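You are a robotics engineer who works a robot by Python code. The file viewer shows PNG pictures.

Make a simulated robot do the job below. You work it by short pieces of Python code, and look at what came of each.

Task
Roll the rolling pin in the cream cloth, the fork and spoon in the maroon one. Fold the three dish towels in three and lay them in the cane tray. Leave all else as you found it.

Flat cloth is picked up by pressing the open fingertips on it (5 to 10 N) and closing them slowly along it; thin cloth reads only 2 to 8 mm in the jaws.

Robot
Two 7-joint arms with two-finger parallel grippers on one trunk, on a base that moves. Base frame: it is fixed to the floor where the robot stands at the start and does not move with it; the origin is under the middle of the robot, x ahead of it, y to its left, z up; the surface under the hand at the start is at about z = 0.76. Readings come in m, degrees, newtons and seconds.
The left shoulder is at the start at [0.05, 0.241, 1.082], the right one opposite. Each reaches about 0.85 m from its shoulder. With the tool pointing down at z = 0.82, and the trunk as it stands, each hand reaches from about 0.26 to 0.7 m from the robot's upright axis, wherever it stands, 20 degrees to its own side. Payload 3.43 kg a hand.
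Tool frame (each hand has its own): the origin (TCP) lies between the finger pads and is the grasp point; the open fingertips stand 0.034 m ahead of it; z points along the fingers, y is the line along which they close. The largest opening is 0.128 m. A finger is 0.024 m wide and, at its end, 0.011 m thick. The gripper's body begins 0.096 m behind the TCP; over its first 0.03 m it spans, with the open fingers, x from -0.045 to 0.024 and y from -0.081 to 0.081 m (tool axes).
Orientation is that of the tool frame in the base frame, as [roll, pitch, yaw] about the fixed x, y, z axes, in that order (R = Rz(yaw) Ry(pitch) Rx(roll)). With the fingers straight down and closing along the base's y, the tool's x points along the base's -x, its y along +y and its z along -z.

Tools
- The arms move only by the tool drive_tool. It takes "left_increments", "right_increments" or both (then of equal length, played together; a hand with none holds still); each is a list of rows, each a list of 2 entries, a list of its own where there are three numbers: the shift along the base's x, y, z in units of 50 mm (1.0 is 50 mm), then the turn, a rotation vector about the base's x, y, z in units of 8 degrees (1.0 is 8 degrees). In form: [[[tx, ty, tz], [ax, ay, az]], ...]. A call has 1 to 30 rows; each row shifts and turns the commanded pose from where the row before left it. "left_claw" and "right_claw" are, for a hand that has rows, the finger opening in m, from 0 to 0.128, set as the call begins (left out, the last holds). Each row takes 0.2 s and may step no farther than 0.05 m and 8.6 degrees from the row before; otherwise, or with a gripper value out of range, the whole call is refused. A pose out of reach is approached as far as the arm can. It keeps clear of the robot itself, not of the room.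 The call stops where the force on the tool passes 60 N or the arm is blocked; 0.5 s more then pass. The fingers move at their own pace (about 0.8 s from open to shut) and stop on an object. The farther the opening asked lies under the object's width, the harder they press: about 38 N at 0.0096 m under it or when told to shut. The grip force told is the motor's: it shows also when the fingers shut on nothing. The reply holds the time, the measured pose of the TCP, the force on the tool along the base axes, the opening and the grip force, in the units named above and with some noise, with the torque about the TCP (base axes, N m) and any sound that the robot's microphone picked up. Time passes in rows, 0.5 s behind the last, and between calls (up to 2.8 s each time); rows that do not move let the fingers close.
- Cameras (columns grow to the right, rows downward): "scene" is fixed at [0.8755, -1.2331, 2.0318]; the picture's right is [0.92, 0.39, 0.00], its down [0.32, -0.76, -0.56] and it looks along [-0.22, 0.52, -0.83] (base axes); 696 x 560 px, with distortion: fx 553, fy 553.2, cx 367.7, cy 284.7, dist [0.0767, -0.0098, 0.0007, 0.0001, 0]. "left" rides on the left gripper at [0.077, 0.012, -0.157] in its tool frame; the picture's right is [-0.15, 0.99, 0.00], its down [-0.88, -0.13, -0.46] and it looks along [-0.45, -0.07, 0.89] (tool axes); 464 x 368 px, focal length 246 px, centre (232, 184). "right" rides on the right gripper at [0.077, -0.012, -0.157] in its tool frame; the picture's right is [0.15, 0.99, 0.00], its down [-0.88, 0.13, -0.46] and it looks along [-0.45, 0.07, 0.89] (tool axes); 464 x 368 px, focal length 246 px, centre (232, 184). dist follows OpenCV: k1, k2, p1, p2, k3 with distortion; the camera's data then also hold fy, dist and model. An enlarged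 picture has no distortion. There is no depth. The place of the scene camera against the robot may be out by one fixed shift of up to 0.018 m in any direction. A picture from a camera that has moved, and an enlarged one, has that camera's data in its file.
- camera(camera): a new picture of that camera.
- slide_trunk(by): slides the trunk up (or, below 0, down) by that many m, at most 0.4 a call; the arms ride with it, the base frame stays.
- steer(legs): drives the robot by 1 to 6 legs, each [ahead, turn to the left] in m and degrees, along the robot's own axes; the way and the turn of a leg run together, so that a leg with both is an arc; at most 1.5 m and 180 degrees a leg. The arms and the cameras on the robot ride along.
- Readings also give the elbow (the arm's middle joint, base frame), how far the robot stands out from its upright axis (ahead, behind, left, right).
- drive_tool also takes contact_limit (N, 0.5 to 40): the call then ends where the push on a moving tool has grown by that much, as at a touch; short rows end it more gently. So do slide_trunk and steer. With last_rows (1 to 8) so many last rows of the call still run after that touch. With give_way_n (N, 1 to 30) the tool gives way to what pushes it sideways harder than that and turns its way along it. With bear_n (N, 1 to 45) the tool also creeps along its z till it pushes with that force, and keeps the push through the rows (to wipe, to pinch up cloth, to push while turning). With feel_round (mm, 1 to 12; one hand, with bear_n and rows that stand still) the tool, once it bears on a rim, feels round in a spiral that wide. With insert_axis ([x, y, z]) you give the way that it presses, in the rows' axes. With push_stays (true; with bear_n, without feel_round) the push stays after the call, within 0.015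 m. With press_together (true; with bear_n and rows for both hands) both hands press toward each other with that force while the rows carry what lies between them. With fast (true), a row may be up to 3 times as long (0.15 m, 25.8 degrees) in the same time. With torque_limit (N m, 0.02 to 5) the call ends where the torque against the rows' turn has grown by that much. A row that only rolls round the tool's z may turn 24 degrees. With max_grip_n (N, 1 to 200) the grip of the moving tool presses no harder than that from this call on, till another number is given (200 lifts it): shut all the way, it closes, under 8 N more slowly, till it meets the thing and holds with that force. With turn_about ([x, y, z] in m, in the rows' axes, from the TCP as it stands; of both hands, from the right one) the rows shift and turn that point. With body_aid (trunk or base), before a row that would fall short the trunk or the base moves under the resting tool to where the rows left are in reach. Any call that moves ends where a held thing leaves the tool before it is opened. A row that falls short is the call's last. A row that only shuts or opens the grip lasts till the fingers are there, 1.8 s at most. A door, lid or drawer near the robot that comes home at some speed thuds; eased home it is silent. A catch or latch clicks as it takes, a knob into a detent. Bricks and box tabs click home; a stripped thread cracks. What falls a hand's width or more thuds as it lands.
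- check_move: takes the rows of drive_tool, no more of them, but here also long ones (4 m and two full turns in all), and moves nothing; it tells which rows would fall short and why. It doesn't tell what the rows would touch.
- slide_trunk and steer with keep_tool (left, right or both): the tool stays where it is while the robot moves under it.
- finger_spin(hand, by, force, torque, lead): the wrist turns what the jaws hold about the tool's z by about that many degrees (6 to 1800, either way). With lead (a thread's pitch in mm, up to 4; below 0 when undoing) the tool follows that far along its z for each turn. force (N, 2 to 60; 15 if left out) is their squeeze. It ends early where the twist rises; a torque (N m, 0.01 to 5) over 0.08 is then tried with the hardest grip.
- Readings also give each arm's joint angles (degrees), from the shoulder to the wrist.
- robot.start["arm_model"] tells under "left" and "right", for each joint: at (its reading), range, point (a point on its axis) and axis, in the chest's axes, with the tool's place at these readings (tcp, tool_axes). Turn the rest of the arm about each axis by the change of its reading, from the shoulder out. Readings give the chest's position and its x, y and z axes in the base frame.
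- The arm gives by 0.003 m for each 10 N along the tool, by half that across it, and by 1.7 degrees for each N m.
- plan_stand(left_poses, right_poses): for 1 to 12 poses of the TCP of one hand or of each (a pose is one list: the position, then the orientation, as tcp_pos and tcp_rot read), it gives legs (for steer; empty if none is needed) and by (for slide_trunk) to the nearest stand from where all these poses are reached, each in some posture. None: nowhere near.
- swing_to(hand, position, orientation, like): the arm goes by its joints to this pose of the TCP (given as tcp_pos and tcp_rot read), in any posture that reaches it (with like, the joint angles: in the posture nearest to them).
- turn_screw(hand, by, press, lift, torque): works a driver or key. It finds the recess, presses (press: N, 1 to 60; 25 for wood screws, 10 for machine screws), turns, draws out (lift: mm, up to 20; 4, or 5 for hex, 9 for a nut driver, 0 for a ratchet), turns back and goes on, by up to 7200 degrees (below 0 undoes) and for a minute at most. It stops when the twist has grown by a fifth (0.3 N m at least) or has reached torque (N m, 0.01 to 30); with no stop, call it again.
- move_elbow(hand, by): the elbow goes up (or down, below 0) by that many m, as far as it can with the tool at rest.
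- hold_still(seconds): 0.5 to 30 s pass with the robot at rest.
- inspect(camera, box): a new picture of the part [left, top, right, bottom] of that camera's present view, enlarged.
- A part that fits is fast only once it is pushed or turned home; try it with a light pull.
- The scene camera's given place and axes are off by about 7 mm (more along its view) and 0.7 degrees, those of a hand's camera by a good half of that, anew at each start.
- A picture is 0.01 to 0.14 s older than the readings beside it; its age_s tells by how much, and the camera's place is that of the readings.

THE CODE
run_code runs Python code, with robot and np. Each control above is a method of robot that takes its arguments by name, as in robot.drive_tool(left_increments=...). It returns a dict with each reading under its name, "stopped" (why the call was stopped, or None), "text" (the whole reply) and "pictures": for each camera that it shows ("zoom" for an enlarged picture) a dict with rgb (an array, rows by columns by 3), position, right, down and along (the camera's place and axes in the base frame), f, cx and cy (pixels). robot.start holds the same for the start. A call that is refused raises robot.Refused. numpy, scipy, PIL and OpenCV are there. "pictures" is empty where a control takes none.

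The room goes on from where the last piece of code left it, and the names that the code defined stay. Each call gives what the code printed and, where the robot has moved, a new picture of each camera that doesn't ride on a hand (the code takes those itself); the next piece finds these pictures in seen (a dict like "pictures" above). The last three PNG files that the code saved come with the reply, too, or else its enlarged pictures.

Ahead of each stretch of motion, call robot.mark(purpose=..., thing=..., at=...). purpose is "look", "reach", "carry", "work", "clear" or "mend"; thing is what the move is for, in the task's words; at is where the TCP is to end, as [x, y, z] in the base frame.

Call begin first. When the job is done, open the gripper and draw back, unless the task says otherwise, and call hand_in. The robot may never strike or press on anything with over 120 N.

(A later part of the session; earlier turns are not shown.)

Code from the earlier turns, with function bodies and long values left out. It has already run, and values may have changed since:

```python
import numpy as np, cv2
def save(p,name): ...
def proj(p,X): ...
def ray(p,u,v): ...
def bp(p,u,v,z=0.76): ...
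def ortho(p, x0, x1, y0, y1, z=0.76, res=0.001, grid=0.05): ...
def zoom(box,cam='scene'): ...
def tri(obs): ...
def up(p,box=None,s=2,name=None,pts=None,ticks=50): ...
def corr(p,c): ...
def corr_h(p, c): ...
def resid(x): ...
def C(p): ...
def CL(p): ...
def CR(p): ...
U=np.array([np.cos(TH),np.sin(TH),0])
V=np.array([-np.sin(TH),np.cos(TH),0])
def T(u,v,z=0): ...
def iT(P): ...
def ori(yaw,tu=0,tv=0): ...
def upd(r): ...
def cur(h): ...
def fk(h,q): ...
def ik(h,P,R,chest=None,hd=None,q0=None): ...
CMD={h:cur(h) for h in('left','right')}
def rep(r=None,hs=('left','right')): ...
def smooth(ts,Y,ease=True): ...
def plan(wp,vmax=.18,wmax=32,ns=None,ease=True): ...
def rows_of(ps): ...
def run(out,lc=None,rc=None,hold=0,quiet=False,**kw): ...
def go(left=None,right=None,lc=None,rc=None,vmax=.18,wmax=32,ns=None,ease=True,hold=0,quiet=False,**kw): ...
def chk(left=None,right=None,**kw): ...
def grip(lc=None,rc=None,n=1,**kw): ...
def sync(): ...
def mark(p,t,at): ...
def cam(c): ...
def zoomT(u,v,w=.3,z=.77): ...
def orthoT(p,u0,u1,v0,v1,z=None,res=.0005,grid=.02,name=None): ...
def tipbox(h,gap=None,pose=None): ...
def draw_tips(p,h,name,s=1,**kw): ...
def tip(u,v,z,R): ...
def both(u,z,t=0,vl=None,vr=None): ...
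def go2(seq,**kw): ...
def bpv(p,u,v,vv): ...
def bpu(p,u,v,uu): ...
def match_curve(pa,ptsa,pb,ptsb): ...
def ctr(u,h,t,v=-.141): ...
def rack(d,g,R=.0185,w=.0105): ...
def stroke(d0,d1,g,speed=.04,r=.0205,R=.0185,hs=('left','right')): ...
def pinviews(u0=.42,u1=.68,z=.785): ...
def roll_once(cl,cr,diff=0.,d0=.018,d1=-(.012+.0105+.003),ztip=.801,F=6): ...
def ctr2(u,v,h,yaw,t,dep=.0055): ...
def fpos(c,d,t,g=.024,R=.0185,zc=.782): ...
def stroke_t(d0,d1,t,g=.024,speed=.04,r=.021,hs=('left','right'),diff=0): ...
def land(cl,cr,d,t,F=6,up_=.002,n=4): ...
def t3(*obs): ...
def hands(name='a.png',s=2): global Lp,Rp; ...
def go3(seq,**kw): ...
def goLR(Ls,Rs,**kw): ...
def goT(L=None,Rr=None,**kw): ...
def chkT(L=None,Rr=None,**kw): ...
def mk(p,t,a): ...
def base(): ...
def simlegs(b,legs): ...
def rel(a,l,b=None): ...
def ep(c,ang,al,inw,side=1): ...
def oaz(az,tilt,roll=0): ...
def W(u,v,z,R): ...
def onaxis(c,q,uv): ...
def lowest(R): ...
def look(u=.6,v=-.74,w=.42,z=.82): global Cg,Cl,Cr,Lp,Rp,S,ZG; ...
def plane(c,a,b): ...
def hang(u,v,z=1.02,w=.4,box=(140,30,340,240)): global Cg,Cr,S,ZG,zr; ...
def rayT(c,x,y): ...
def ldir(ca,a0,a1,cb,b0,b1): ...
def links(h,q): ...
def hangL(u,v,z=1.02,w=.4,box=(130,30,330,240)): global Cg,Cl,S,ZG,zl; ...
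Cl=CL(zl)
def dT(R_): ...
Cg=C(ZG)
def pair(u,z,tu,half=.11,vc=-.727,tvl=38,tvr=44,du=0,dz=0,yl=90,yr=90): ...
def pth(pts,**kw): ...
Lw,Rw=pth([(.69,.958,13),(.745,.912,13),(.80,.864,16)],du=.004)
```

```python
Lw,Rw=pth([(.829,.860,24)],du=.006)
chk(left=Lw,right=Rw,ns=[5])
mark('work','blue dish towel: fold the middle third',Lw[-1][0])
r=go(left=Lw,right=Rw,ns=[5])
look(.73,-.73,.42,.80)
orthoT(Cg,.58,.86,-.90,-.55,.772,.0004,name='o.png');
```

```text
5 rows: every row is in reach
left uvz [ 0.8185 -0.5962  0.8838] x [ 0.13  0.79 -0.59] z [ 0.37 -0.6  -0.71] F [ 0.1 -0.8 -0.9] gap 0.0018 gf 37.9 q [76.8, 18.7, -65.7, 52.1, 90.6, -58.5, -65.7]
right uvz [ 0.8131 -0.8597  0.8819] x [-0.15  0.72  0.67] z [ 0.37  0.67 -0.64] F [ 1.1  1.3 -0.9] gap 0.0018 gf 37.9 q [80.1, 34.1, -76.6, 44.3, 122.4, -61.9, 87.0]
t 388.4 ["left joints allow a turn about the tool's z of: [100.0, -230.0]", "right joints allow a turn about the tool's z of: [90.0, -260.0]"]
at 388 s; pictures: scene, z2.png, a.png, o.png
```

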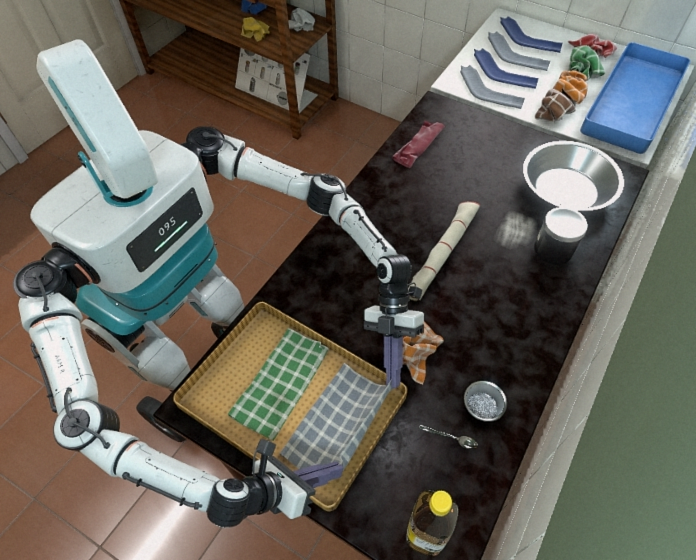

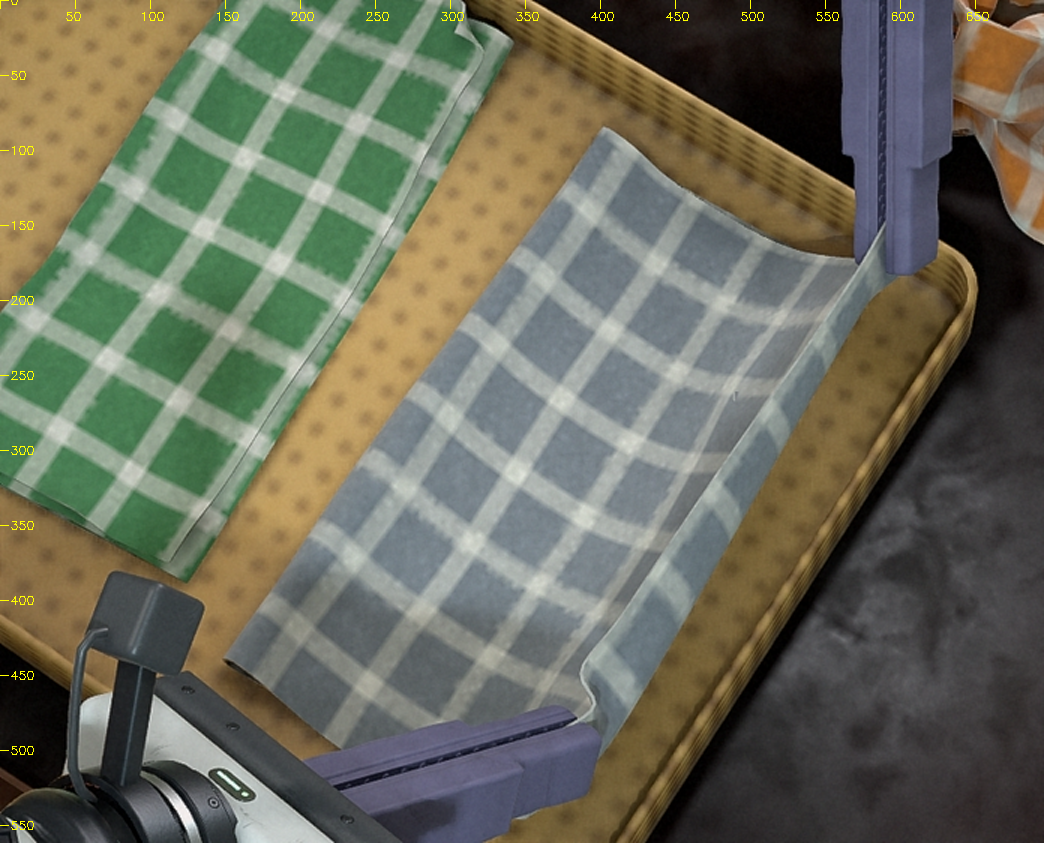

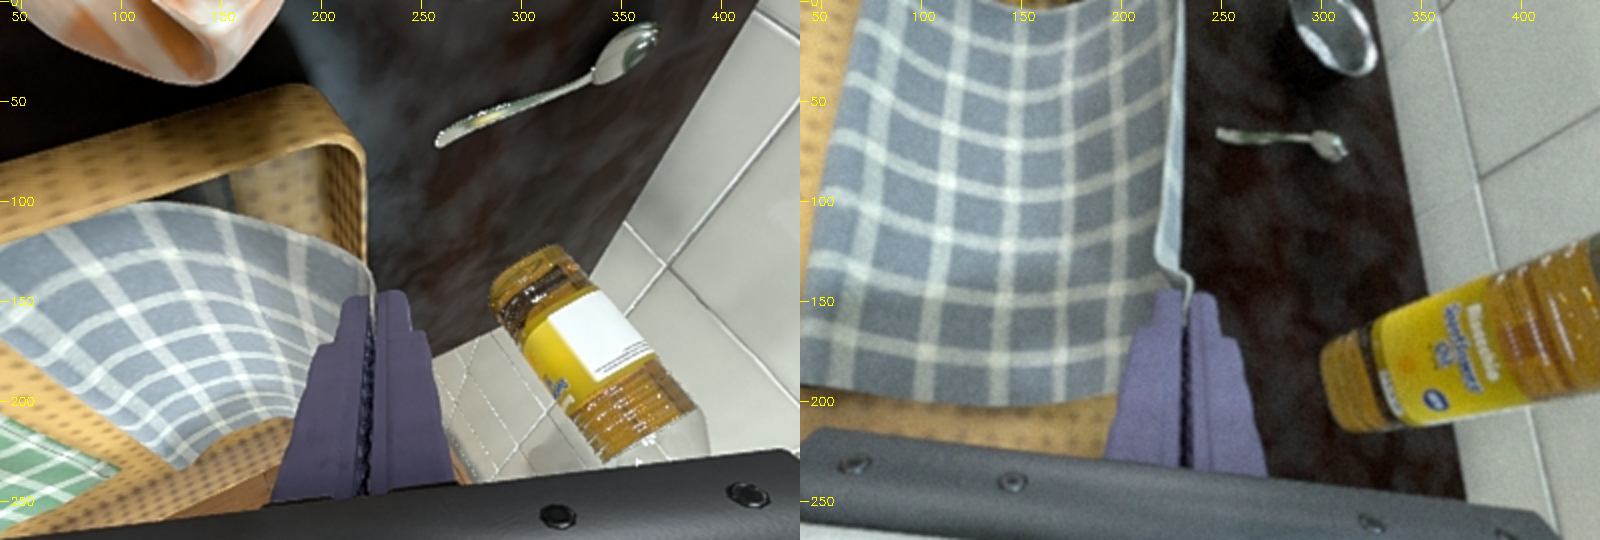

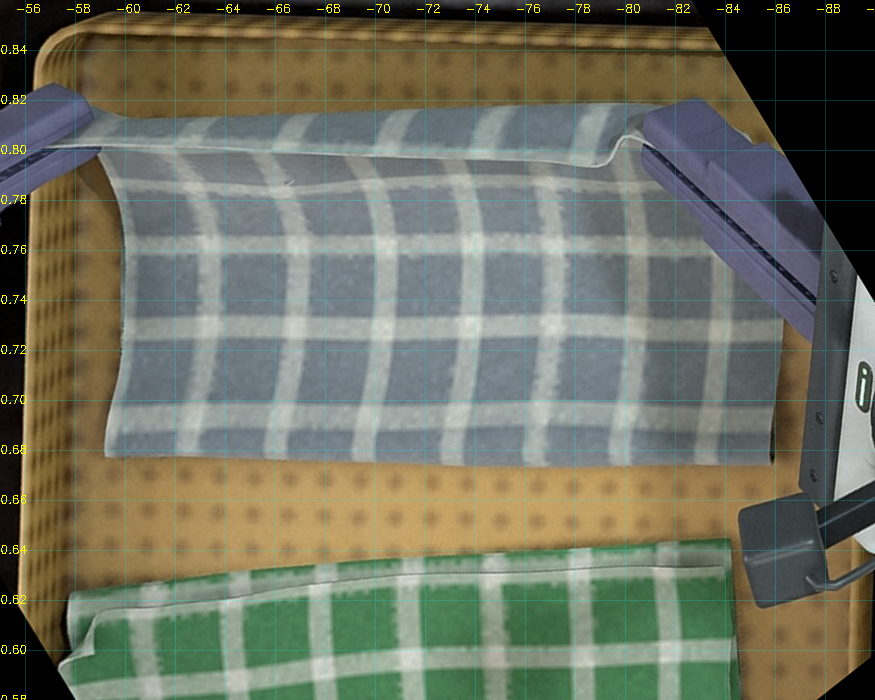

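```python
def boxpts(x0,x1,y0,y1,z0,z1,s=.004):
    g=[np.linspace(a,b,max(2,int((b-a)/s)+1)) for a,b in ((x0,x1),(y0,y1),(z0,z1))]
    P=np.array(np.meshgrid(*g,indexing='ij')).reshape(3,-1).T
    m=(np.isclose(P[:,0],x0)|np.isclose(P[:,0],x1)|np.isclose(P[:,1],y0)|np.isclose(P[:,1],y1)|np.isclose(P[:,2],z0)|np.isclose(P[:,2],z1))
    return P[m]
def gp(gap):
    h=gap/2
    return np.vstack([boxpts(-.012,.012,-h-.011,h+.011,0,.034),boxpts(-.013,.013,-h-.018,h+.018,-.096,0),boxpts(-.045,.024,-.081,.081,-.15,-.096),boxpts(.06,.097,-.03,.03,-.18,-.145)])
RIM=dict(u0=.39,u1=.851,v0=-.89,v1=-.565)
def clear(w,gap=0.002):
    P,R=w; X=P+R.apply(gp(gap)); u=X@U; v=X@V; z=X[:,2]
    # distance to rim walls (1 cm thick, top .80) and to table
    def wall(a,c,b,b0,b1): return np.sqrt(np.maximum(abs(a-c)-.006,0)**2+np.maximum(z-.802,0)**2+np.maximum(np.maximum(b0-b,b-b1),0)**2).min()
    d=min(wall(v,RIM['v0'],u,RIM['u0'],RIM['u1']),wall(v,RIM['v1'],u,RIM['u0'],RIM['u1']),wall(u,RIM['u0'],v,RIM['v0'],RIM['v1']),wall(u,RIM['u1'],v,RIM['v0'],RIM['v1']))
    return round(d,3),round(z.min(),3)
for tu in (25,32,38,45):
    for tv in (25,32,40):
        l,r_=pair(.709,.785,tu,tvl=tv,tvr=tv); print(tu,tv,clear(l),clear(r_),clear(r_,.02))
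```

```text
25 25 (np.float64(0.019), np.float64(0.775)) (np.float64(0.02), np.float64(0.775)) (np.float64(0.019), np.float64(0.771))
25 32 (np.float64(0.013), np.float64(0.774)) (np.float64(0.014), np.float64(0.774)) (np.float64(0.013), np.float64(0.77))
25 40 (np.float64(0.007), np.float64(0.773)) (np.float64(0.007), np.float64(0.773)) (np.float64(0.006), np.float64(0.769))
32 25 (np.float64(0.017), np.float64(0.774)) (np.float64(0.018), np.float64(0.774)) (np.float64(0.017), np.float64(0.769))
32 32 (np.float64(0.012), np.float64(0.773)) (np.float64(0.012), np.float64(0.773)) (np.float64(0.011), np.float64(0.768))
32 40 (np.float64(0.005), np.float64(0.772)) (np.float64(0.005), np.float64(0.772)) (np.float64(0.003), np.float64(0.767))
38 25 (np.float64(0.016), np.float64(0.773)) (np.float64(0.016), np.float64(0.773)) (np.float64(0.015), np.float64(0.768))
38 32 (np.float64(0.01), np.float64(0.772)) (np.float64(0.01), np.float64(0.772)) (np.float64(0.008), np.float64(0.767))
38 40 (np.float64(0.002), np.float64(0.771)) (np.float64(0.003), np.float64(0.771)) (np.float64(0.001), np.float64(0.766))
45 25 (np.float64(0.0), np.float64(0.772)) (np.float64(0.0), np.float64(0.772)) (np.float64(0.0), np.float64(0.766))
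45 32 (np.float64(0.0), np.float64(0.771)) (np.float64(0.0), np.float64(0.771)) (np.float64(0.0), np.float64(0.765))
45 40 (np.float64(0.0), np.float64(0.77)) (np.float64(0.0), np.float64(0.77)) (np.float64(0.0), np.float64(0.764))
at 388 s; pictures: none, as the robot has not moved
```

```python
Lw,Rw=pth([(.803,.846,26,dict(tvl=37,tvr=42)),(.765,.819,30,dict(tvl=35,tvr=38)),(.725,.792,35,dict(tvl=32,tvr=34))],du=.005)
print([clear(w) for w in Lw+Rw])
chk(left=Lw,right=Rw,ns=[3,3,5])
mark('work','blue dish towel: fold the last third',Lw[-1][0])
r=go(left=Lw,right=Rw,ns=[3,3,5])
look(.73,-.73,.42,.80)
orthoT(Cg,.58,.86,-.90,-.55,.776,.0004,name='o.png');
```

```text
[(np.float64(0.05), np.float64(0.834)), (np.float64(0.031), np.float64(0.807)), (np.float64(0.015), np.float64(0.78)), (np.float64(0.051), np.float64(0.833)), (np.float64(0.03), np.float64(0.806)), (np.float64(0.014), np.float64(0.779))]
11 rows: every row is in reach
left uvz [ 0.7083 -0.5997  0.815 ] x [ 0.16  0.85 -0.49] z [ 0.54 -0.5  -0.68] F [1.9 0.3 0.4] gap 0.0018 gf 38.2 q [64.3, 36.2, -75.0, 96.9, 54.0, -46.7, -26.1]
right uvz [ 0.7033 -0.8545  0.815 ] x [-0.17  0.83  0.53] z [ 0.54  0.53 -0.66] F [0.5 1.1 0. ] gap 0.0018 gf 37.7 q [74.5, 58.8, -89.6, 95.9, 91.1, -30.0, 120.7]
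t 391.1 ["left joints allow a turn about the tool's z of: [240.0, -250.0]", "right joints allow a turn about the tool's z of: [50.0, -290.0]"]
at 391 s; pictures: scene, z2.png, a.png, o.png
```

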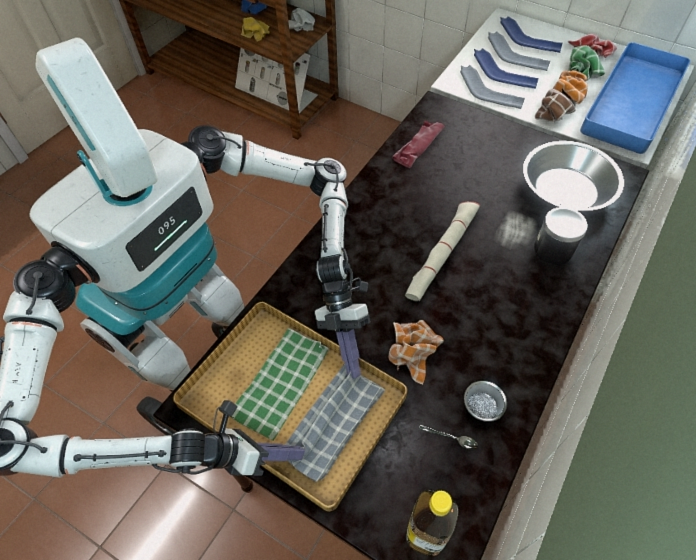

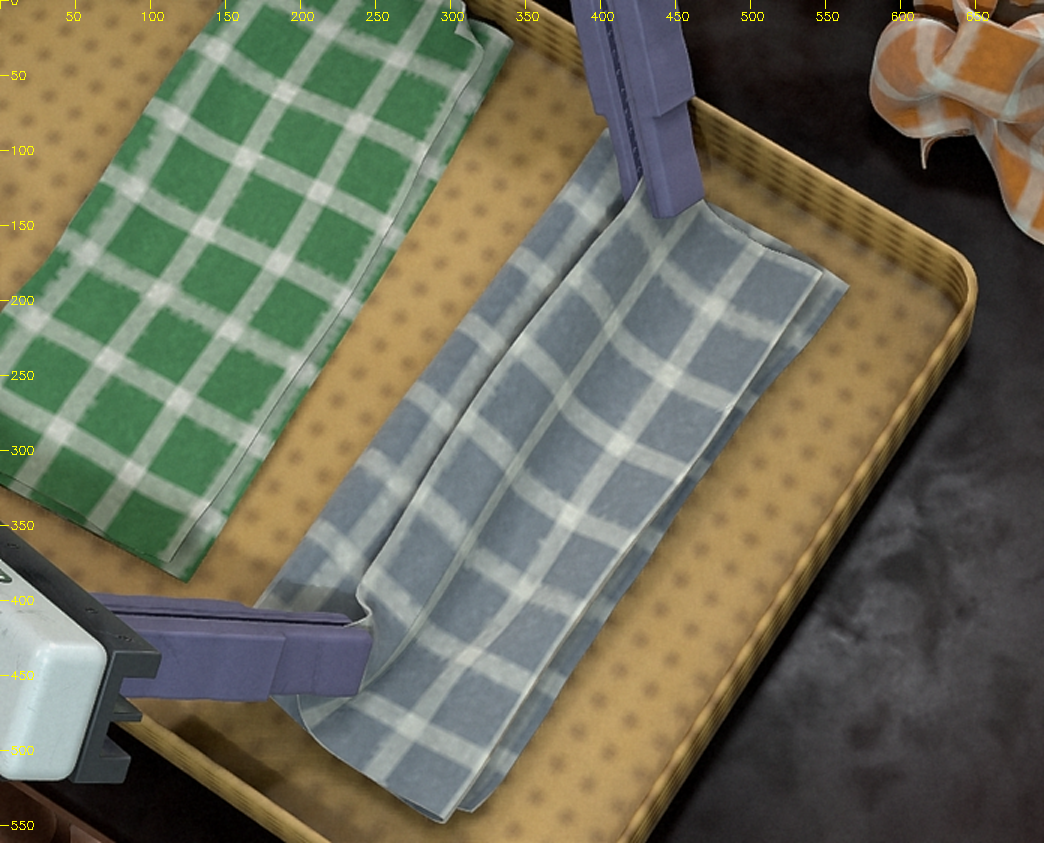

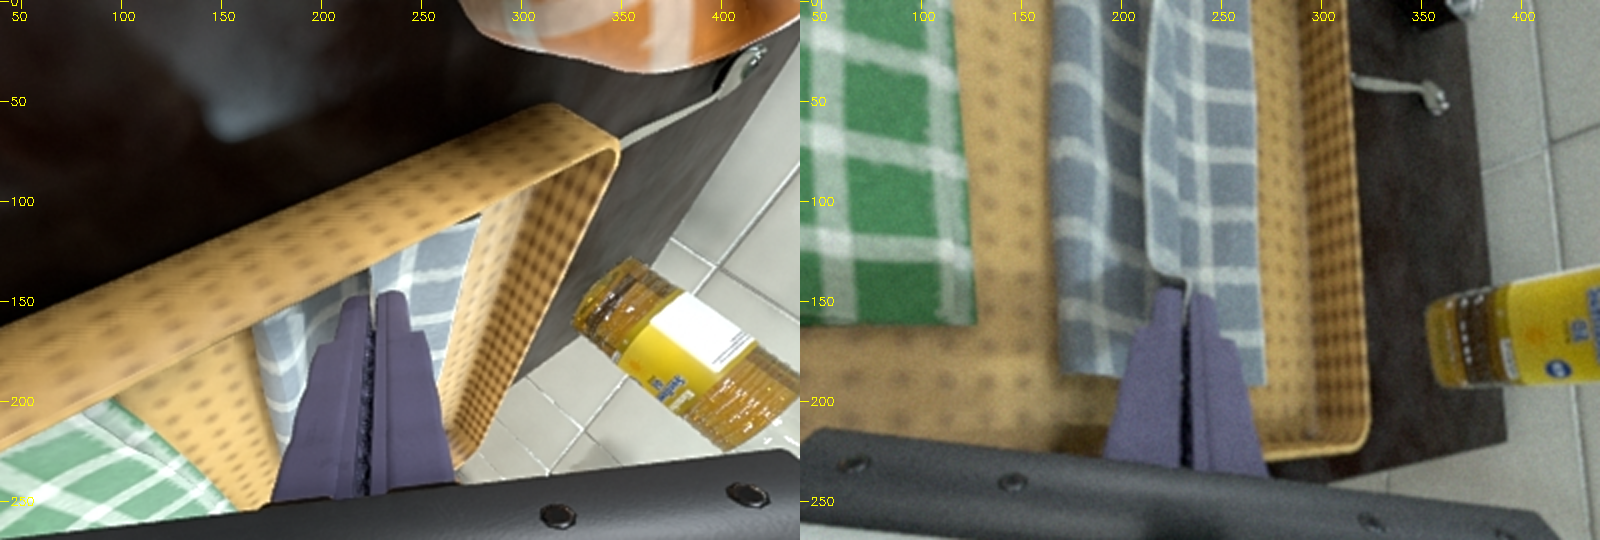

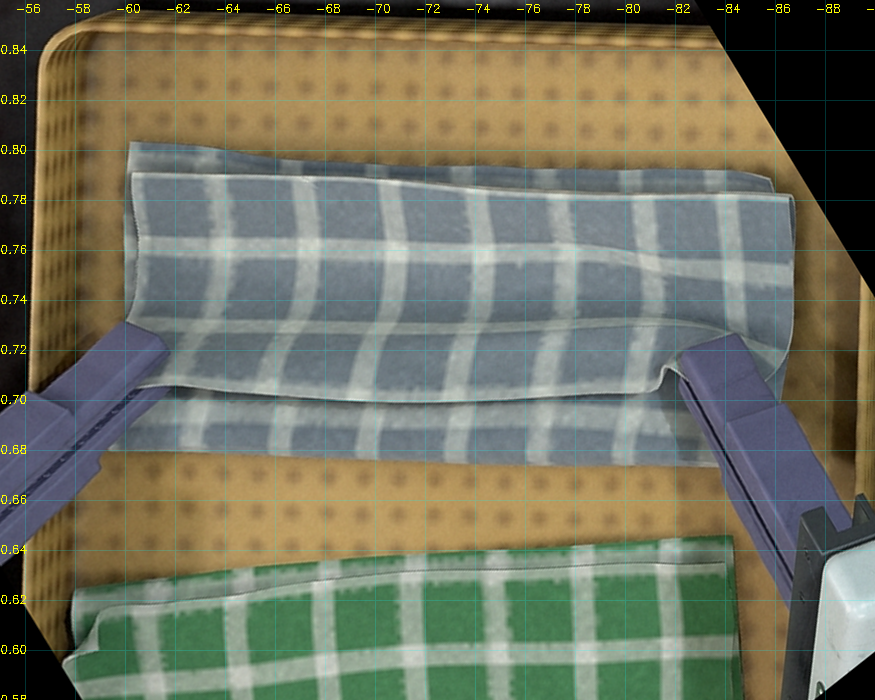

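```python
Lw,Rw=pth([(.717,.788,35,dict(tvl=32,tvr=34))],du=.003)
mark('work','blue dish towel: fold the last third',Lw[-1][0])
r=go(left=Lw,right=Rw,ns=[2],quiet=True)
Lw,Rw=pth([(.716,.7895,34,dict(tvl=32,tvr=34)),(.703,.7895,25,dict(tvl=28,tvr=28,half=.112)),(.678,.787,12,dict(tvl=22,tvr=22,half=.115)),(.66,.80,8,dict(tvl=20,tvr=20,half=.117)),(.64,.88,8,dict(tvl=20,tvr=20,half=.125))],du=.003)
print([clear(w,.02) for w in Lw+Rw])
chk(left=Lw,right=Rw,ns=[3,3,3,2,4])
```

```text
[(np.float64(0.012), np.float64(0.772)), (np.float64(0.016), np.float64(0.776)), (np.float64(0.018), np.float64(0.778)), (np.float64(0.023), np.float64(0.793)), (np.float64(0.074), np.float64(0.873)), (np.float64(0.011), np.float64(0.772)), (np.float64(0.017), np.float64(0.776)), (np.float64(0.019), np.float64(0.778)), (np.float64(0.024), np.float64(0.793)), (np.float64(0.074), np.float64(0.873))]
15 rows: every row is in reach
at 392 s; pictures: scene
```

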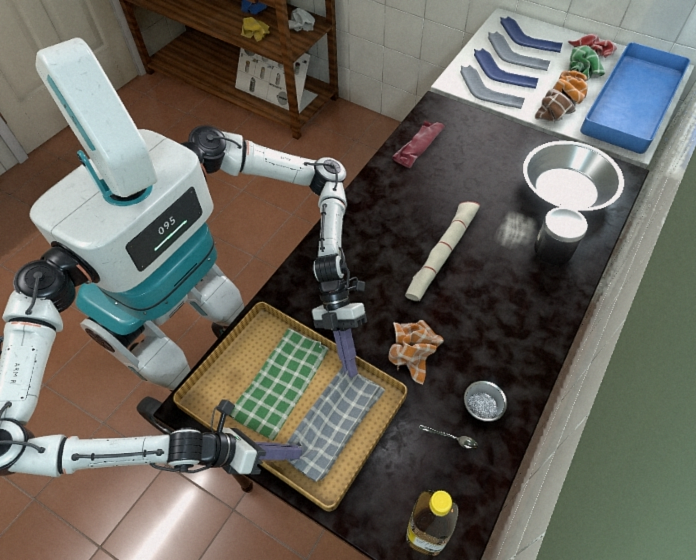

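```python
mark('clear','blue dish towel',Lw[-1][0])
r=go(left=Lw,right=Rw,ns=[3,3,3,2,4],lc=.02,rc=.02)
```

```text
left uvz [ 0.6365 -0.5903  0.9122] x [ 0.03  0.94 -0.34] z [ 0.13 -0.34 -0.93] F [ 1.5 -0.3 -1.9] gap 0.0198 gf 0.1 q [83.8, 30.0, -72.1, 91.8, 87.8, -83.7, -29.3]
right uvz [ 0.6337 -0.8637  0.9124] x [-0.02  0.94  0.34] z [ 0.14  0.34 -0.93] F [ 0.8 -0.5 -3. ] gap 0.0198 gf 0.1 q [95.6, 53.4, -88.5, 94.5, 103.6, -76.4, 130.3]
t 395.7 ["left joints allow a turn about the tool's z of: [140.0, -200.0]", "right joints allow a turn about the tool's z of: [40.0, -300.0]"]
at 396 s; pictures: scene
```

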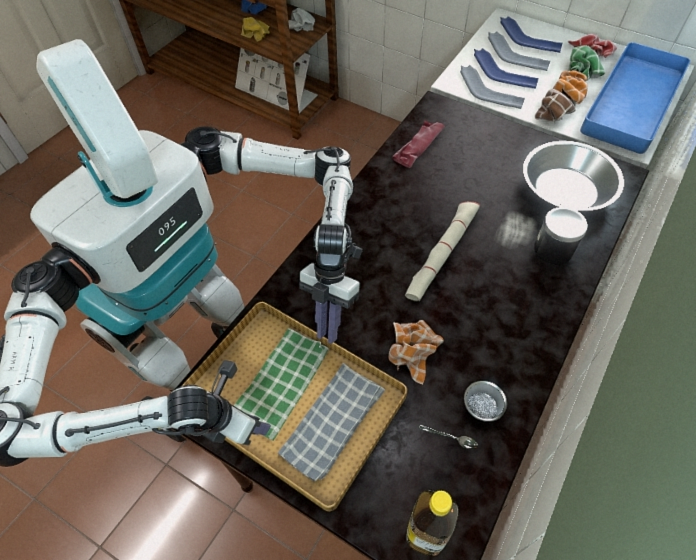

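```python
look(.73,-.73,.42,.80)
orthoT(Cg,.58,.86,-.90,-.55,.772,.0004,name='o.png');
```

```text
at 396 s; pictures: z2.png, a.png, o.png
```

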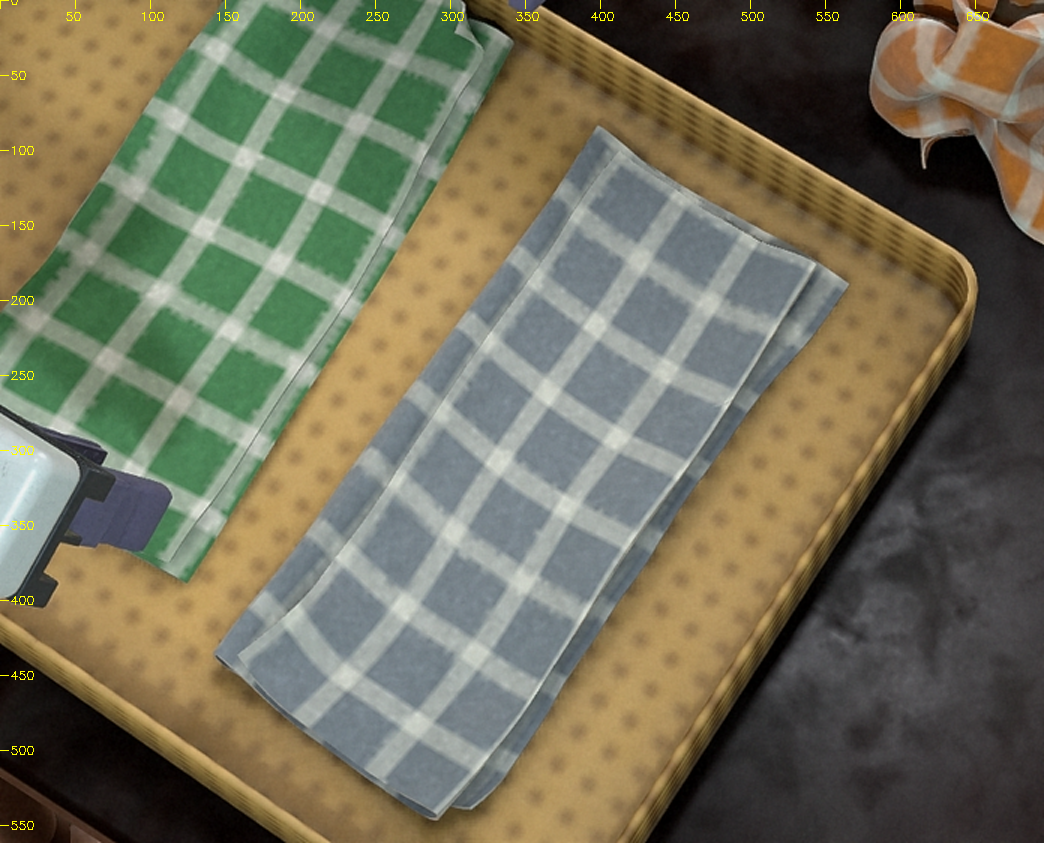

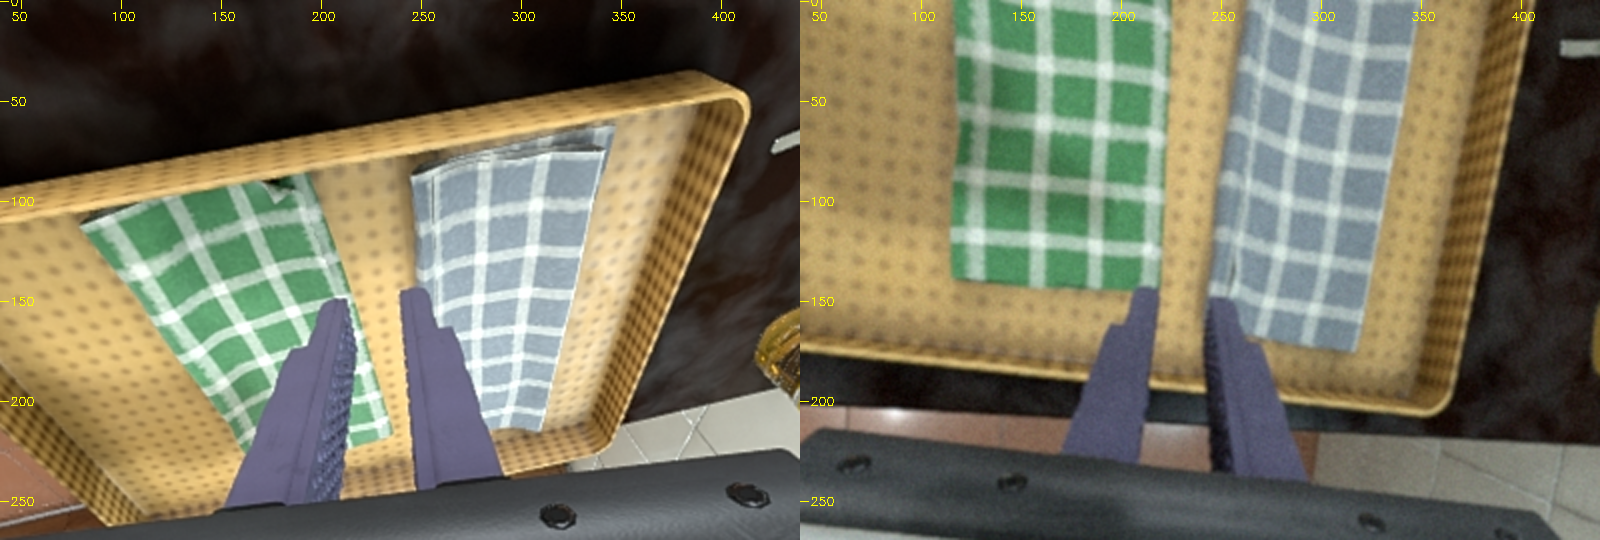

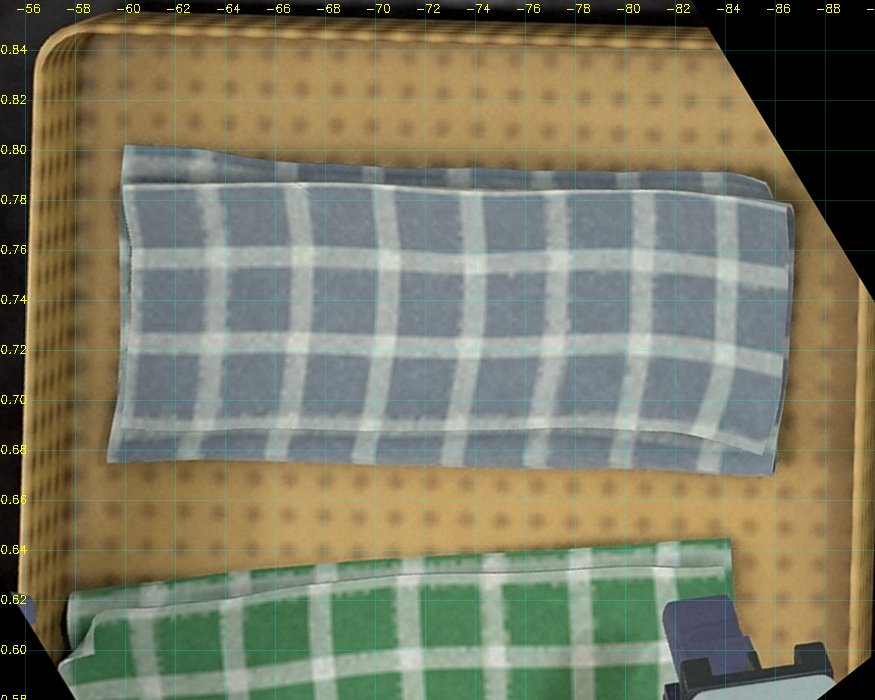

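```python
S=cam('scene'); ZG=zoomT(.795,-.46,.24,.785); up(ZG,None,1.6,'z2.png'); Cg=C(ZG)
orthoT(Cg,.68,.92,-.58,-.33,.785,.0003,name='o.png')
Rp=cam('right'); up(Rp,None,2,'a.png')
```

```text
at 396 s; pictures: z2.png, o.png, a.png
```

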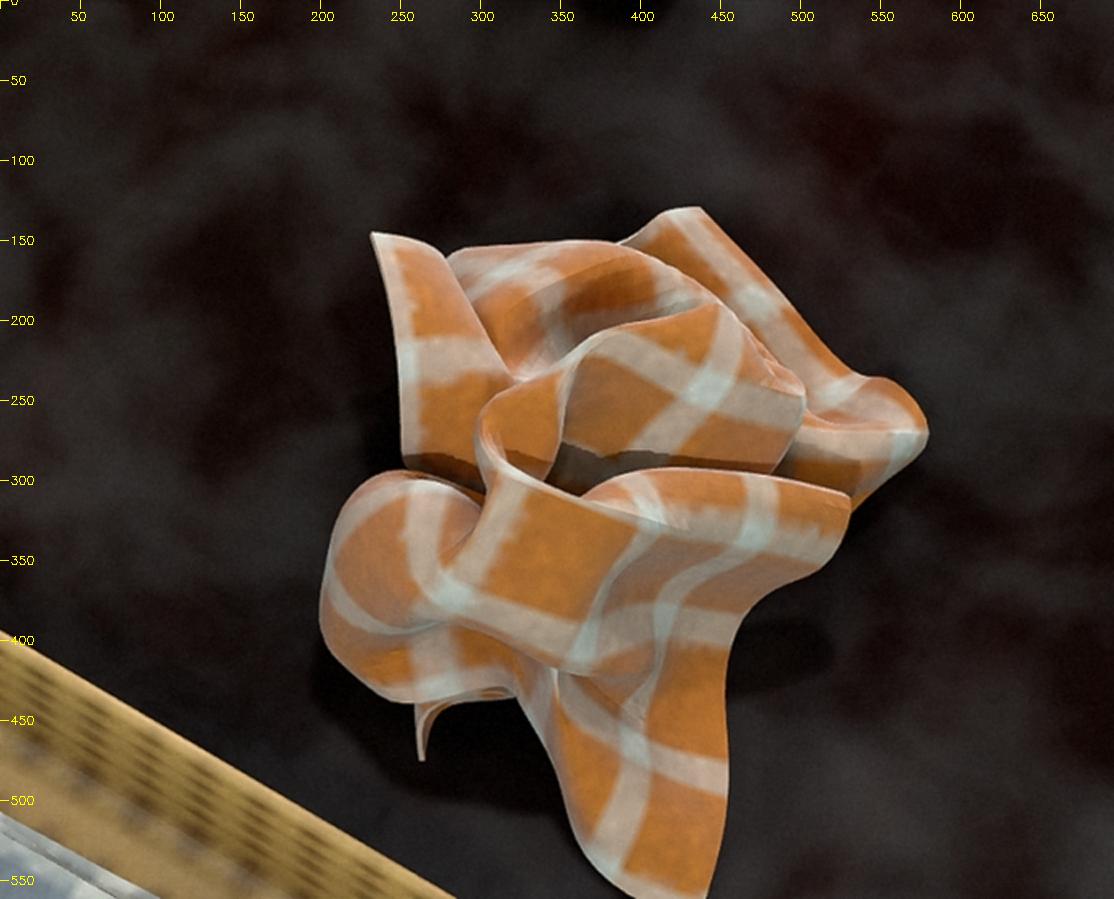

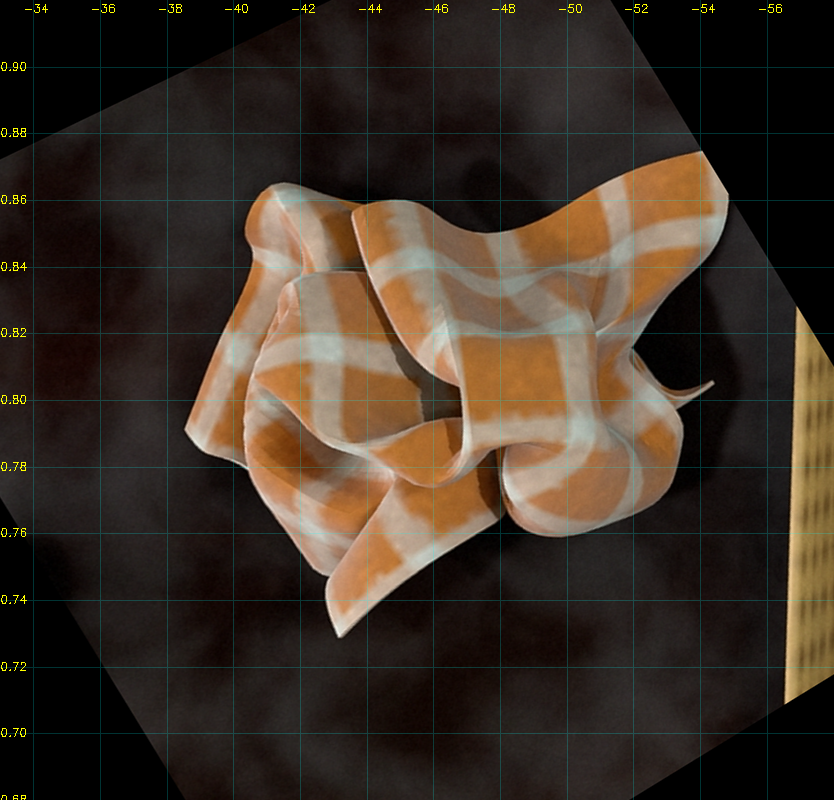

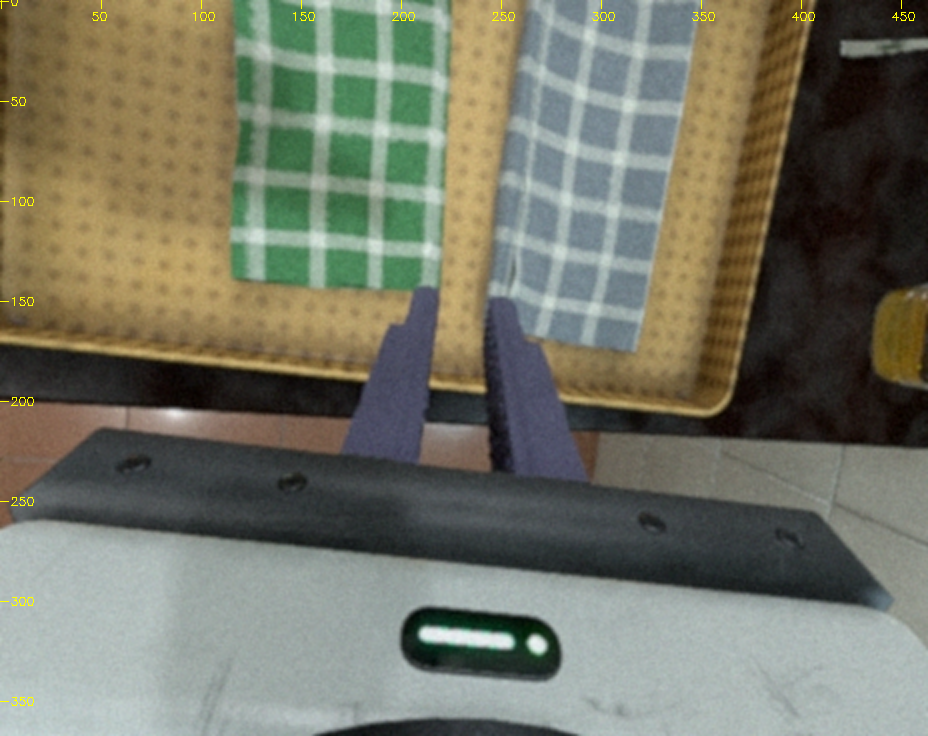

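```python
def synth(h,w):
    P,R=w; s=1 if h=='left' else -1
    rt=np.array([-.15*s,.99,0]); dn=np.array([-.88,-.13*s,-.46]); al=np.array([-.45,-.07*s,.89])
    # take the exact mount from a present picture
    pic=cam(h); P0,R0=CMD[h]
    d={k:R.apply(R0.inv().apply(np.array(pic[k]))) for k in ('right','down','along')}
    d['position']=P+R.apply(R0.inv().apply(np.array(pic['position'])-P0))
    return {**pic,**d}
sl=CL(synth('left',W(.66,-.545,1.19,oaz(-15,60,80)))); sr=CR(synth('right',W(.555,-.78,.96,oaz(62,62,180))))
print(t3((Cg,233,146),(sl,8,52)),t3((Cg,233,146),(sr,231,102)))
```

```text
(array([ 0.747 , -0.4048,  0.7994]), np.float64(0.0349)) (array([ 0.7312, -0.4317,  0.7798]), np.float64(0.0036))
at 396 s; pictures: none, as the robot has not moved
```

```python
R_=oaz(-22,47,90); dO=dT(R_); print(dO,lowest(R_))
p=np.array([.745,-.437,.782])
Lw=[W(.645,-.50,.89,oaz(-35,36,108)),W(*(p-.075*dO),R_)]
chk(left=Lw)
print(clear(W(*p,R_),.03))
mark('reach','corner of the orange dish towel',Lw[-1][0])
r=go(left=Lw,lc=.03)
hangL(.75,-.44,.785,.16,(170,60,330,200))
```

```text
[ 0.6781 -0.274  -0.682 ] [-0.156  0.015  0.029]
8 rows: every row is in reach
(np.float64(0.104), np.float64(0.763))
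left uvz [ 0.6707 -0.4067  0.8557] x [0.38 0.92 0.01] z [ 0.68 -0.27 -0.68] F [-0.3  0.2  1.7] gap 0.0299 gf 0.2 q [66.2, 66.6, -74.6, 116.5, 52.2, -48.0, -52.5]
t 397.7 ["left joints allow a turn about the tool's z of: [130.0, -300.0]"]
at 398 s; pictures: scene, z1.png, z2.png
```

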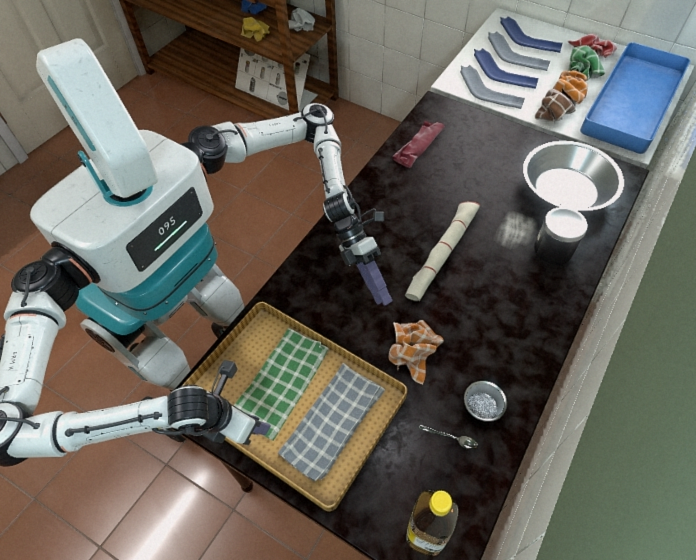

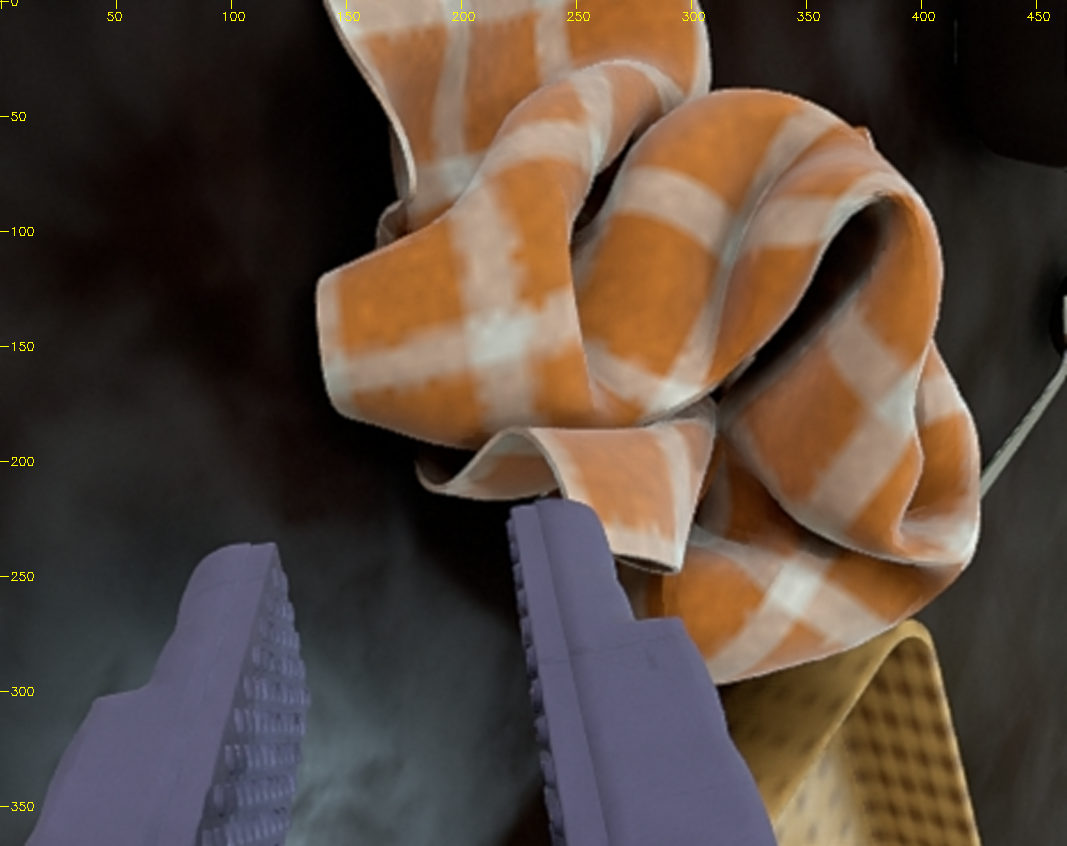

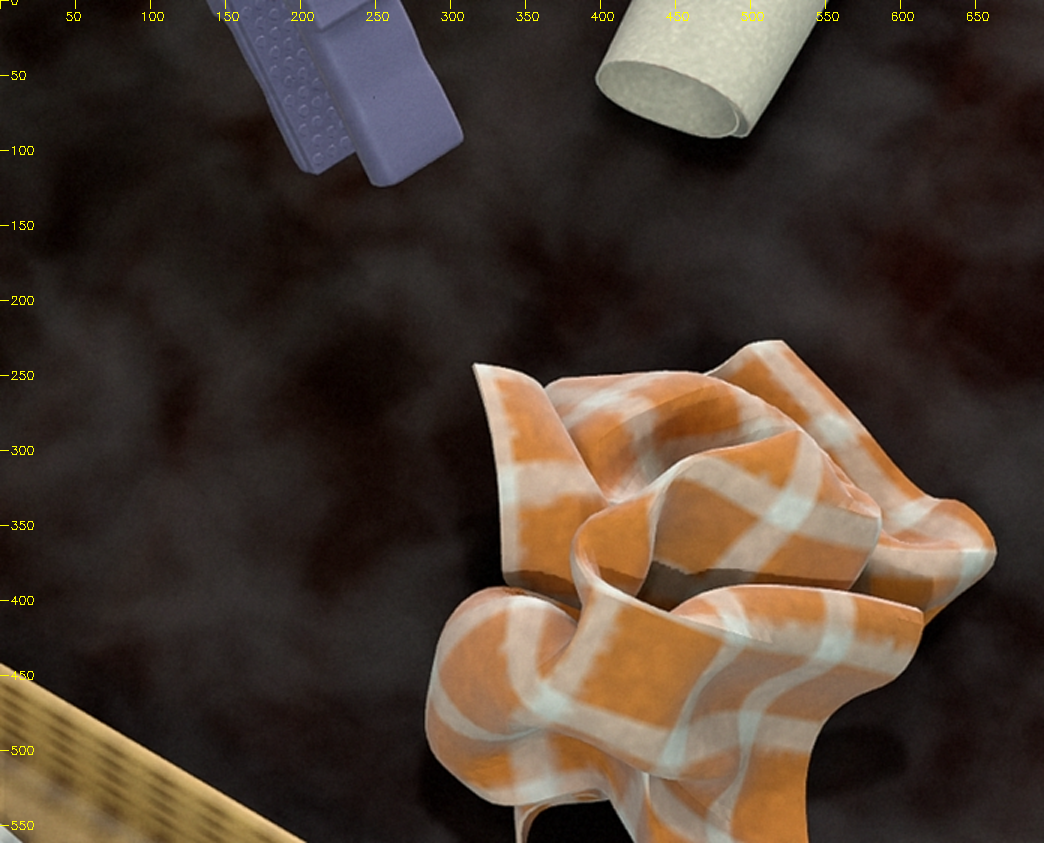

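```python
for q in [(255,232),(258,238),(262,242)]: print(q,t3((Cl,)+q,(Cg,316,243)))
print('hem2'); match_curve(Cl,[(245,215),(238,198),(230,187)],Cg,[(316,243),(335,246),(352,251),(362,259),(375,280)])
print('hem1'); match_curve(Cl,[(270,243),(283,246),(295,248)],Cg,[(316,243),(326,270),(333,310),(335,350),(336,385)])
print('crest'); match_curve(Cl,[(250,187),(275,185),(300,178),(310,174)],Cg,[(362,259),(375,282),(392,310),(408,332),(420,345)])
print('stripe',t3((Cl,291,232),(Cg,345,320)),t3((Cl,297,190),(Cg,392,328)))
for q in [(220,188),(205,205),(195,213),(183,208),(181,198)]: print(q,[iT(bp(Cl,*q,z)).round(3) for z in (.762,.77)])
for q in [(136,125),(145,178),(165,108)]: print(q,[iT(bp(Cl,*q,z)).round(3) for z in (.762,.77)])
```

```text
(255, 232) (array([ 0.7394, -0.4479,  0.8179]), np.float64(0.0024))
(258, 238) (array([ 0.739 , -0.4493,  0.8194]), np.float64(0.0015))
(262, 242) (array([ 0.7391, -0.4505,  0.821 ]), np.float64(0.001))
hem2
(245, 215) [ 0.7461 -0.4428  0.8116] 0.0
(238, 198) [ 0.7519 -0.4397  0.8053] 0.0
(230, 187) [ 0.7583 -0.4401  0.7965] 0.0
hem1
(270, 243) [ 0.7546 -0.4661  0.8093] 0.0001
(283, 246) [ 0.7559 -0.4685  0.8142] 0.0003
(295, 248) [ 0.7573 -0.4705  0.8187] 0.0007
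crest
(250, 187) [ 0.7668 -0.4468  0.7985] 0.0
(275, 185) [ 0.7778 -0.4544  0.8017] 0.0
(300, 178) [ 0.7886 -0.46    0.806 ] 0.0009
(310, 174) [ 0.7903 -0.4606  0.8094] 0.0024
stripe (array([ 0.7627, -0.4686,  0.8136]), np.float64(0.0018)) (array([ 0.7784, -0.46  ,  0.8099]), np.float64(0.0025))
(220, 188) [array([ 0.783, -0.464,  0.762]), array([ 0.776, -0.457,  0.77 ])]
(205, 205) [array([ 0.77 , -0.463,  0.762]), array([ 0.763, -0.457,  0.77 ])]
(195, 213) [array([ 0.762, -0.462,  0.762]), array([ 0.756, -0.456,  0.77 ])]
(183, 208) [array([ 0.757, -0.455,  0.762]), array([ 0.751, -0.449,  0.77 ])]
(181, 198) [array([ 0.759, -0.45 ,  0.762]), array([ 0.753, -0.444,  0.77 ])]
(136, 125) [array([ 0.755, -0.408,  0.762]), array([ 0.75 , -0.404,  0.77 ])]
(145, 178) [array([ 0.747, -0.429,  0.762]), array([ 0.741, -0.424,  0.77 ])]
(165, 108) [array([ 0.773, -0.412,  0.762]), array([ 0.767, -0.408,  0.77 ])]
at 398 s; pictures: none, as the robot has not moved
```

```python
for X in [(.739,-.449,.819),(.757,-.47,.817),(.7583,-.44,.7965),(.731,-.432,.78)]:
    print(X,proj(sl,T(*X)).round(),proj(sr,T(*X)).round(),proj(Cl,T(*X)).round(),proj(Cg,T(*X)).round())
print(t3((Cg,316,243),(sl,35,104),(Cl,258,238)))
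Lp=cam('left'); up(Lp,None,2,'a.png')
z3=zoom([215,110,300,185],'left'); up(z3,None,2.2,'z1.png')
```

```text
(0.739, -0.449, 0.819) [ 40. 101.] [224. 117.] [256. 241.] [321. 242.]
(0.757, -0.47, 0.817) [ 58. 106.] [214. 113.] [291. 248.] [335. 310.]
(0.7583, -0.44, 0.7965) [39. 93.] [220. 109.] [230. 187.] [375. 279.]
(0.731, -0.432, 0.78) [ 18. 100.] [232. 103.] [156. 211.] [319. 252.]
(array([ 0.7362, -0.4487,  0.8177]), np.float64(0.0052))
at 398 s; pictures: a.png, z1.png
```

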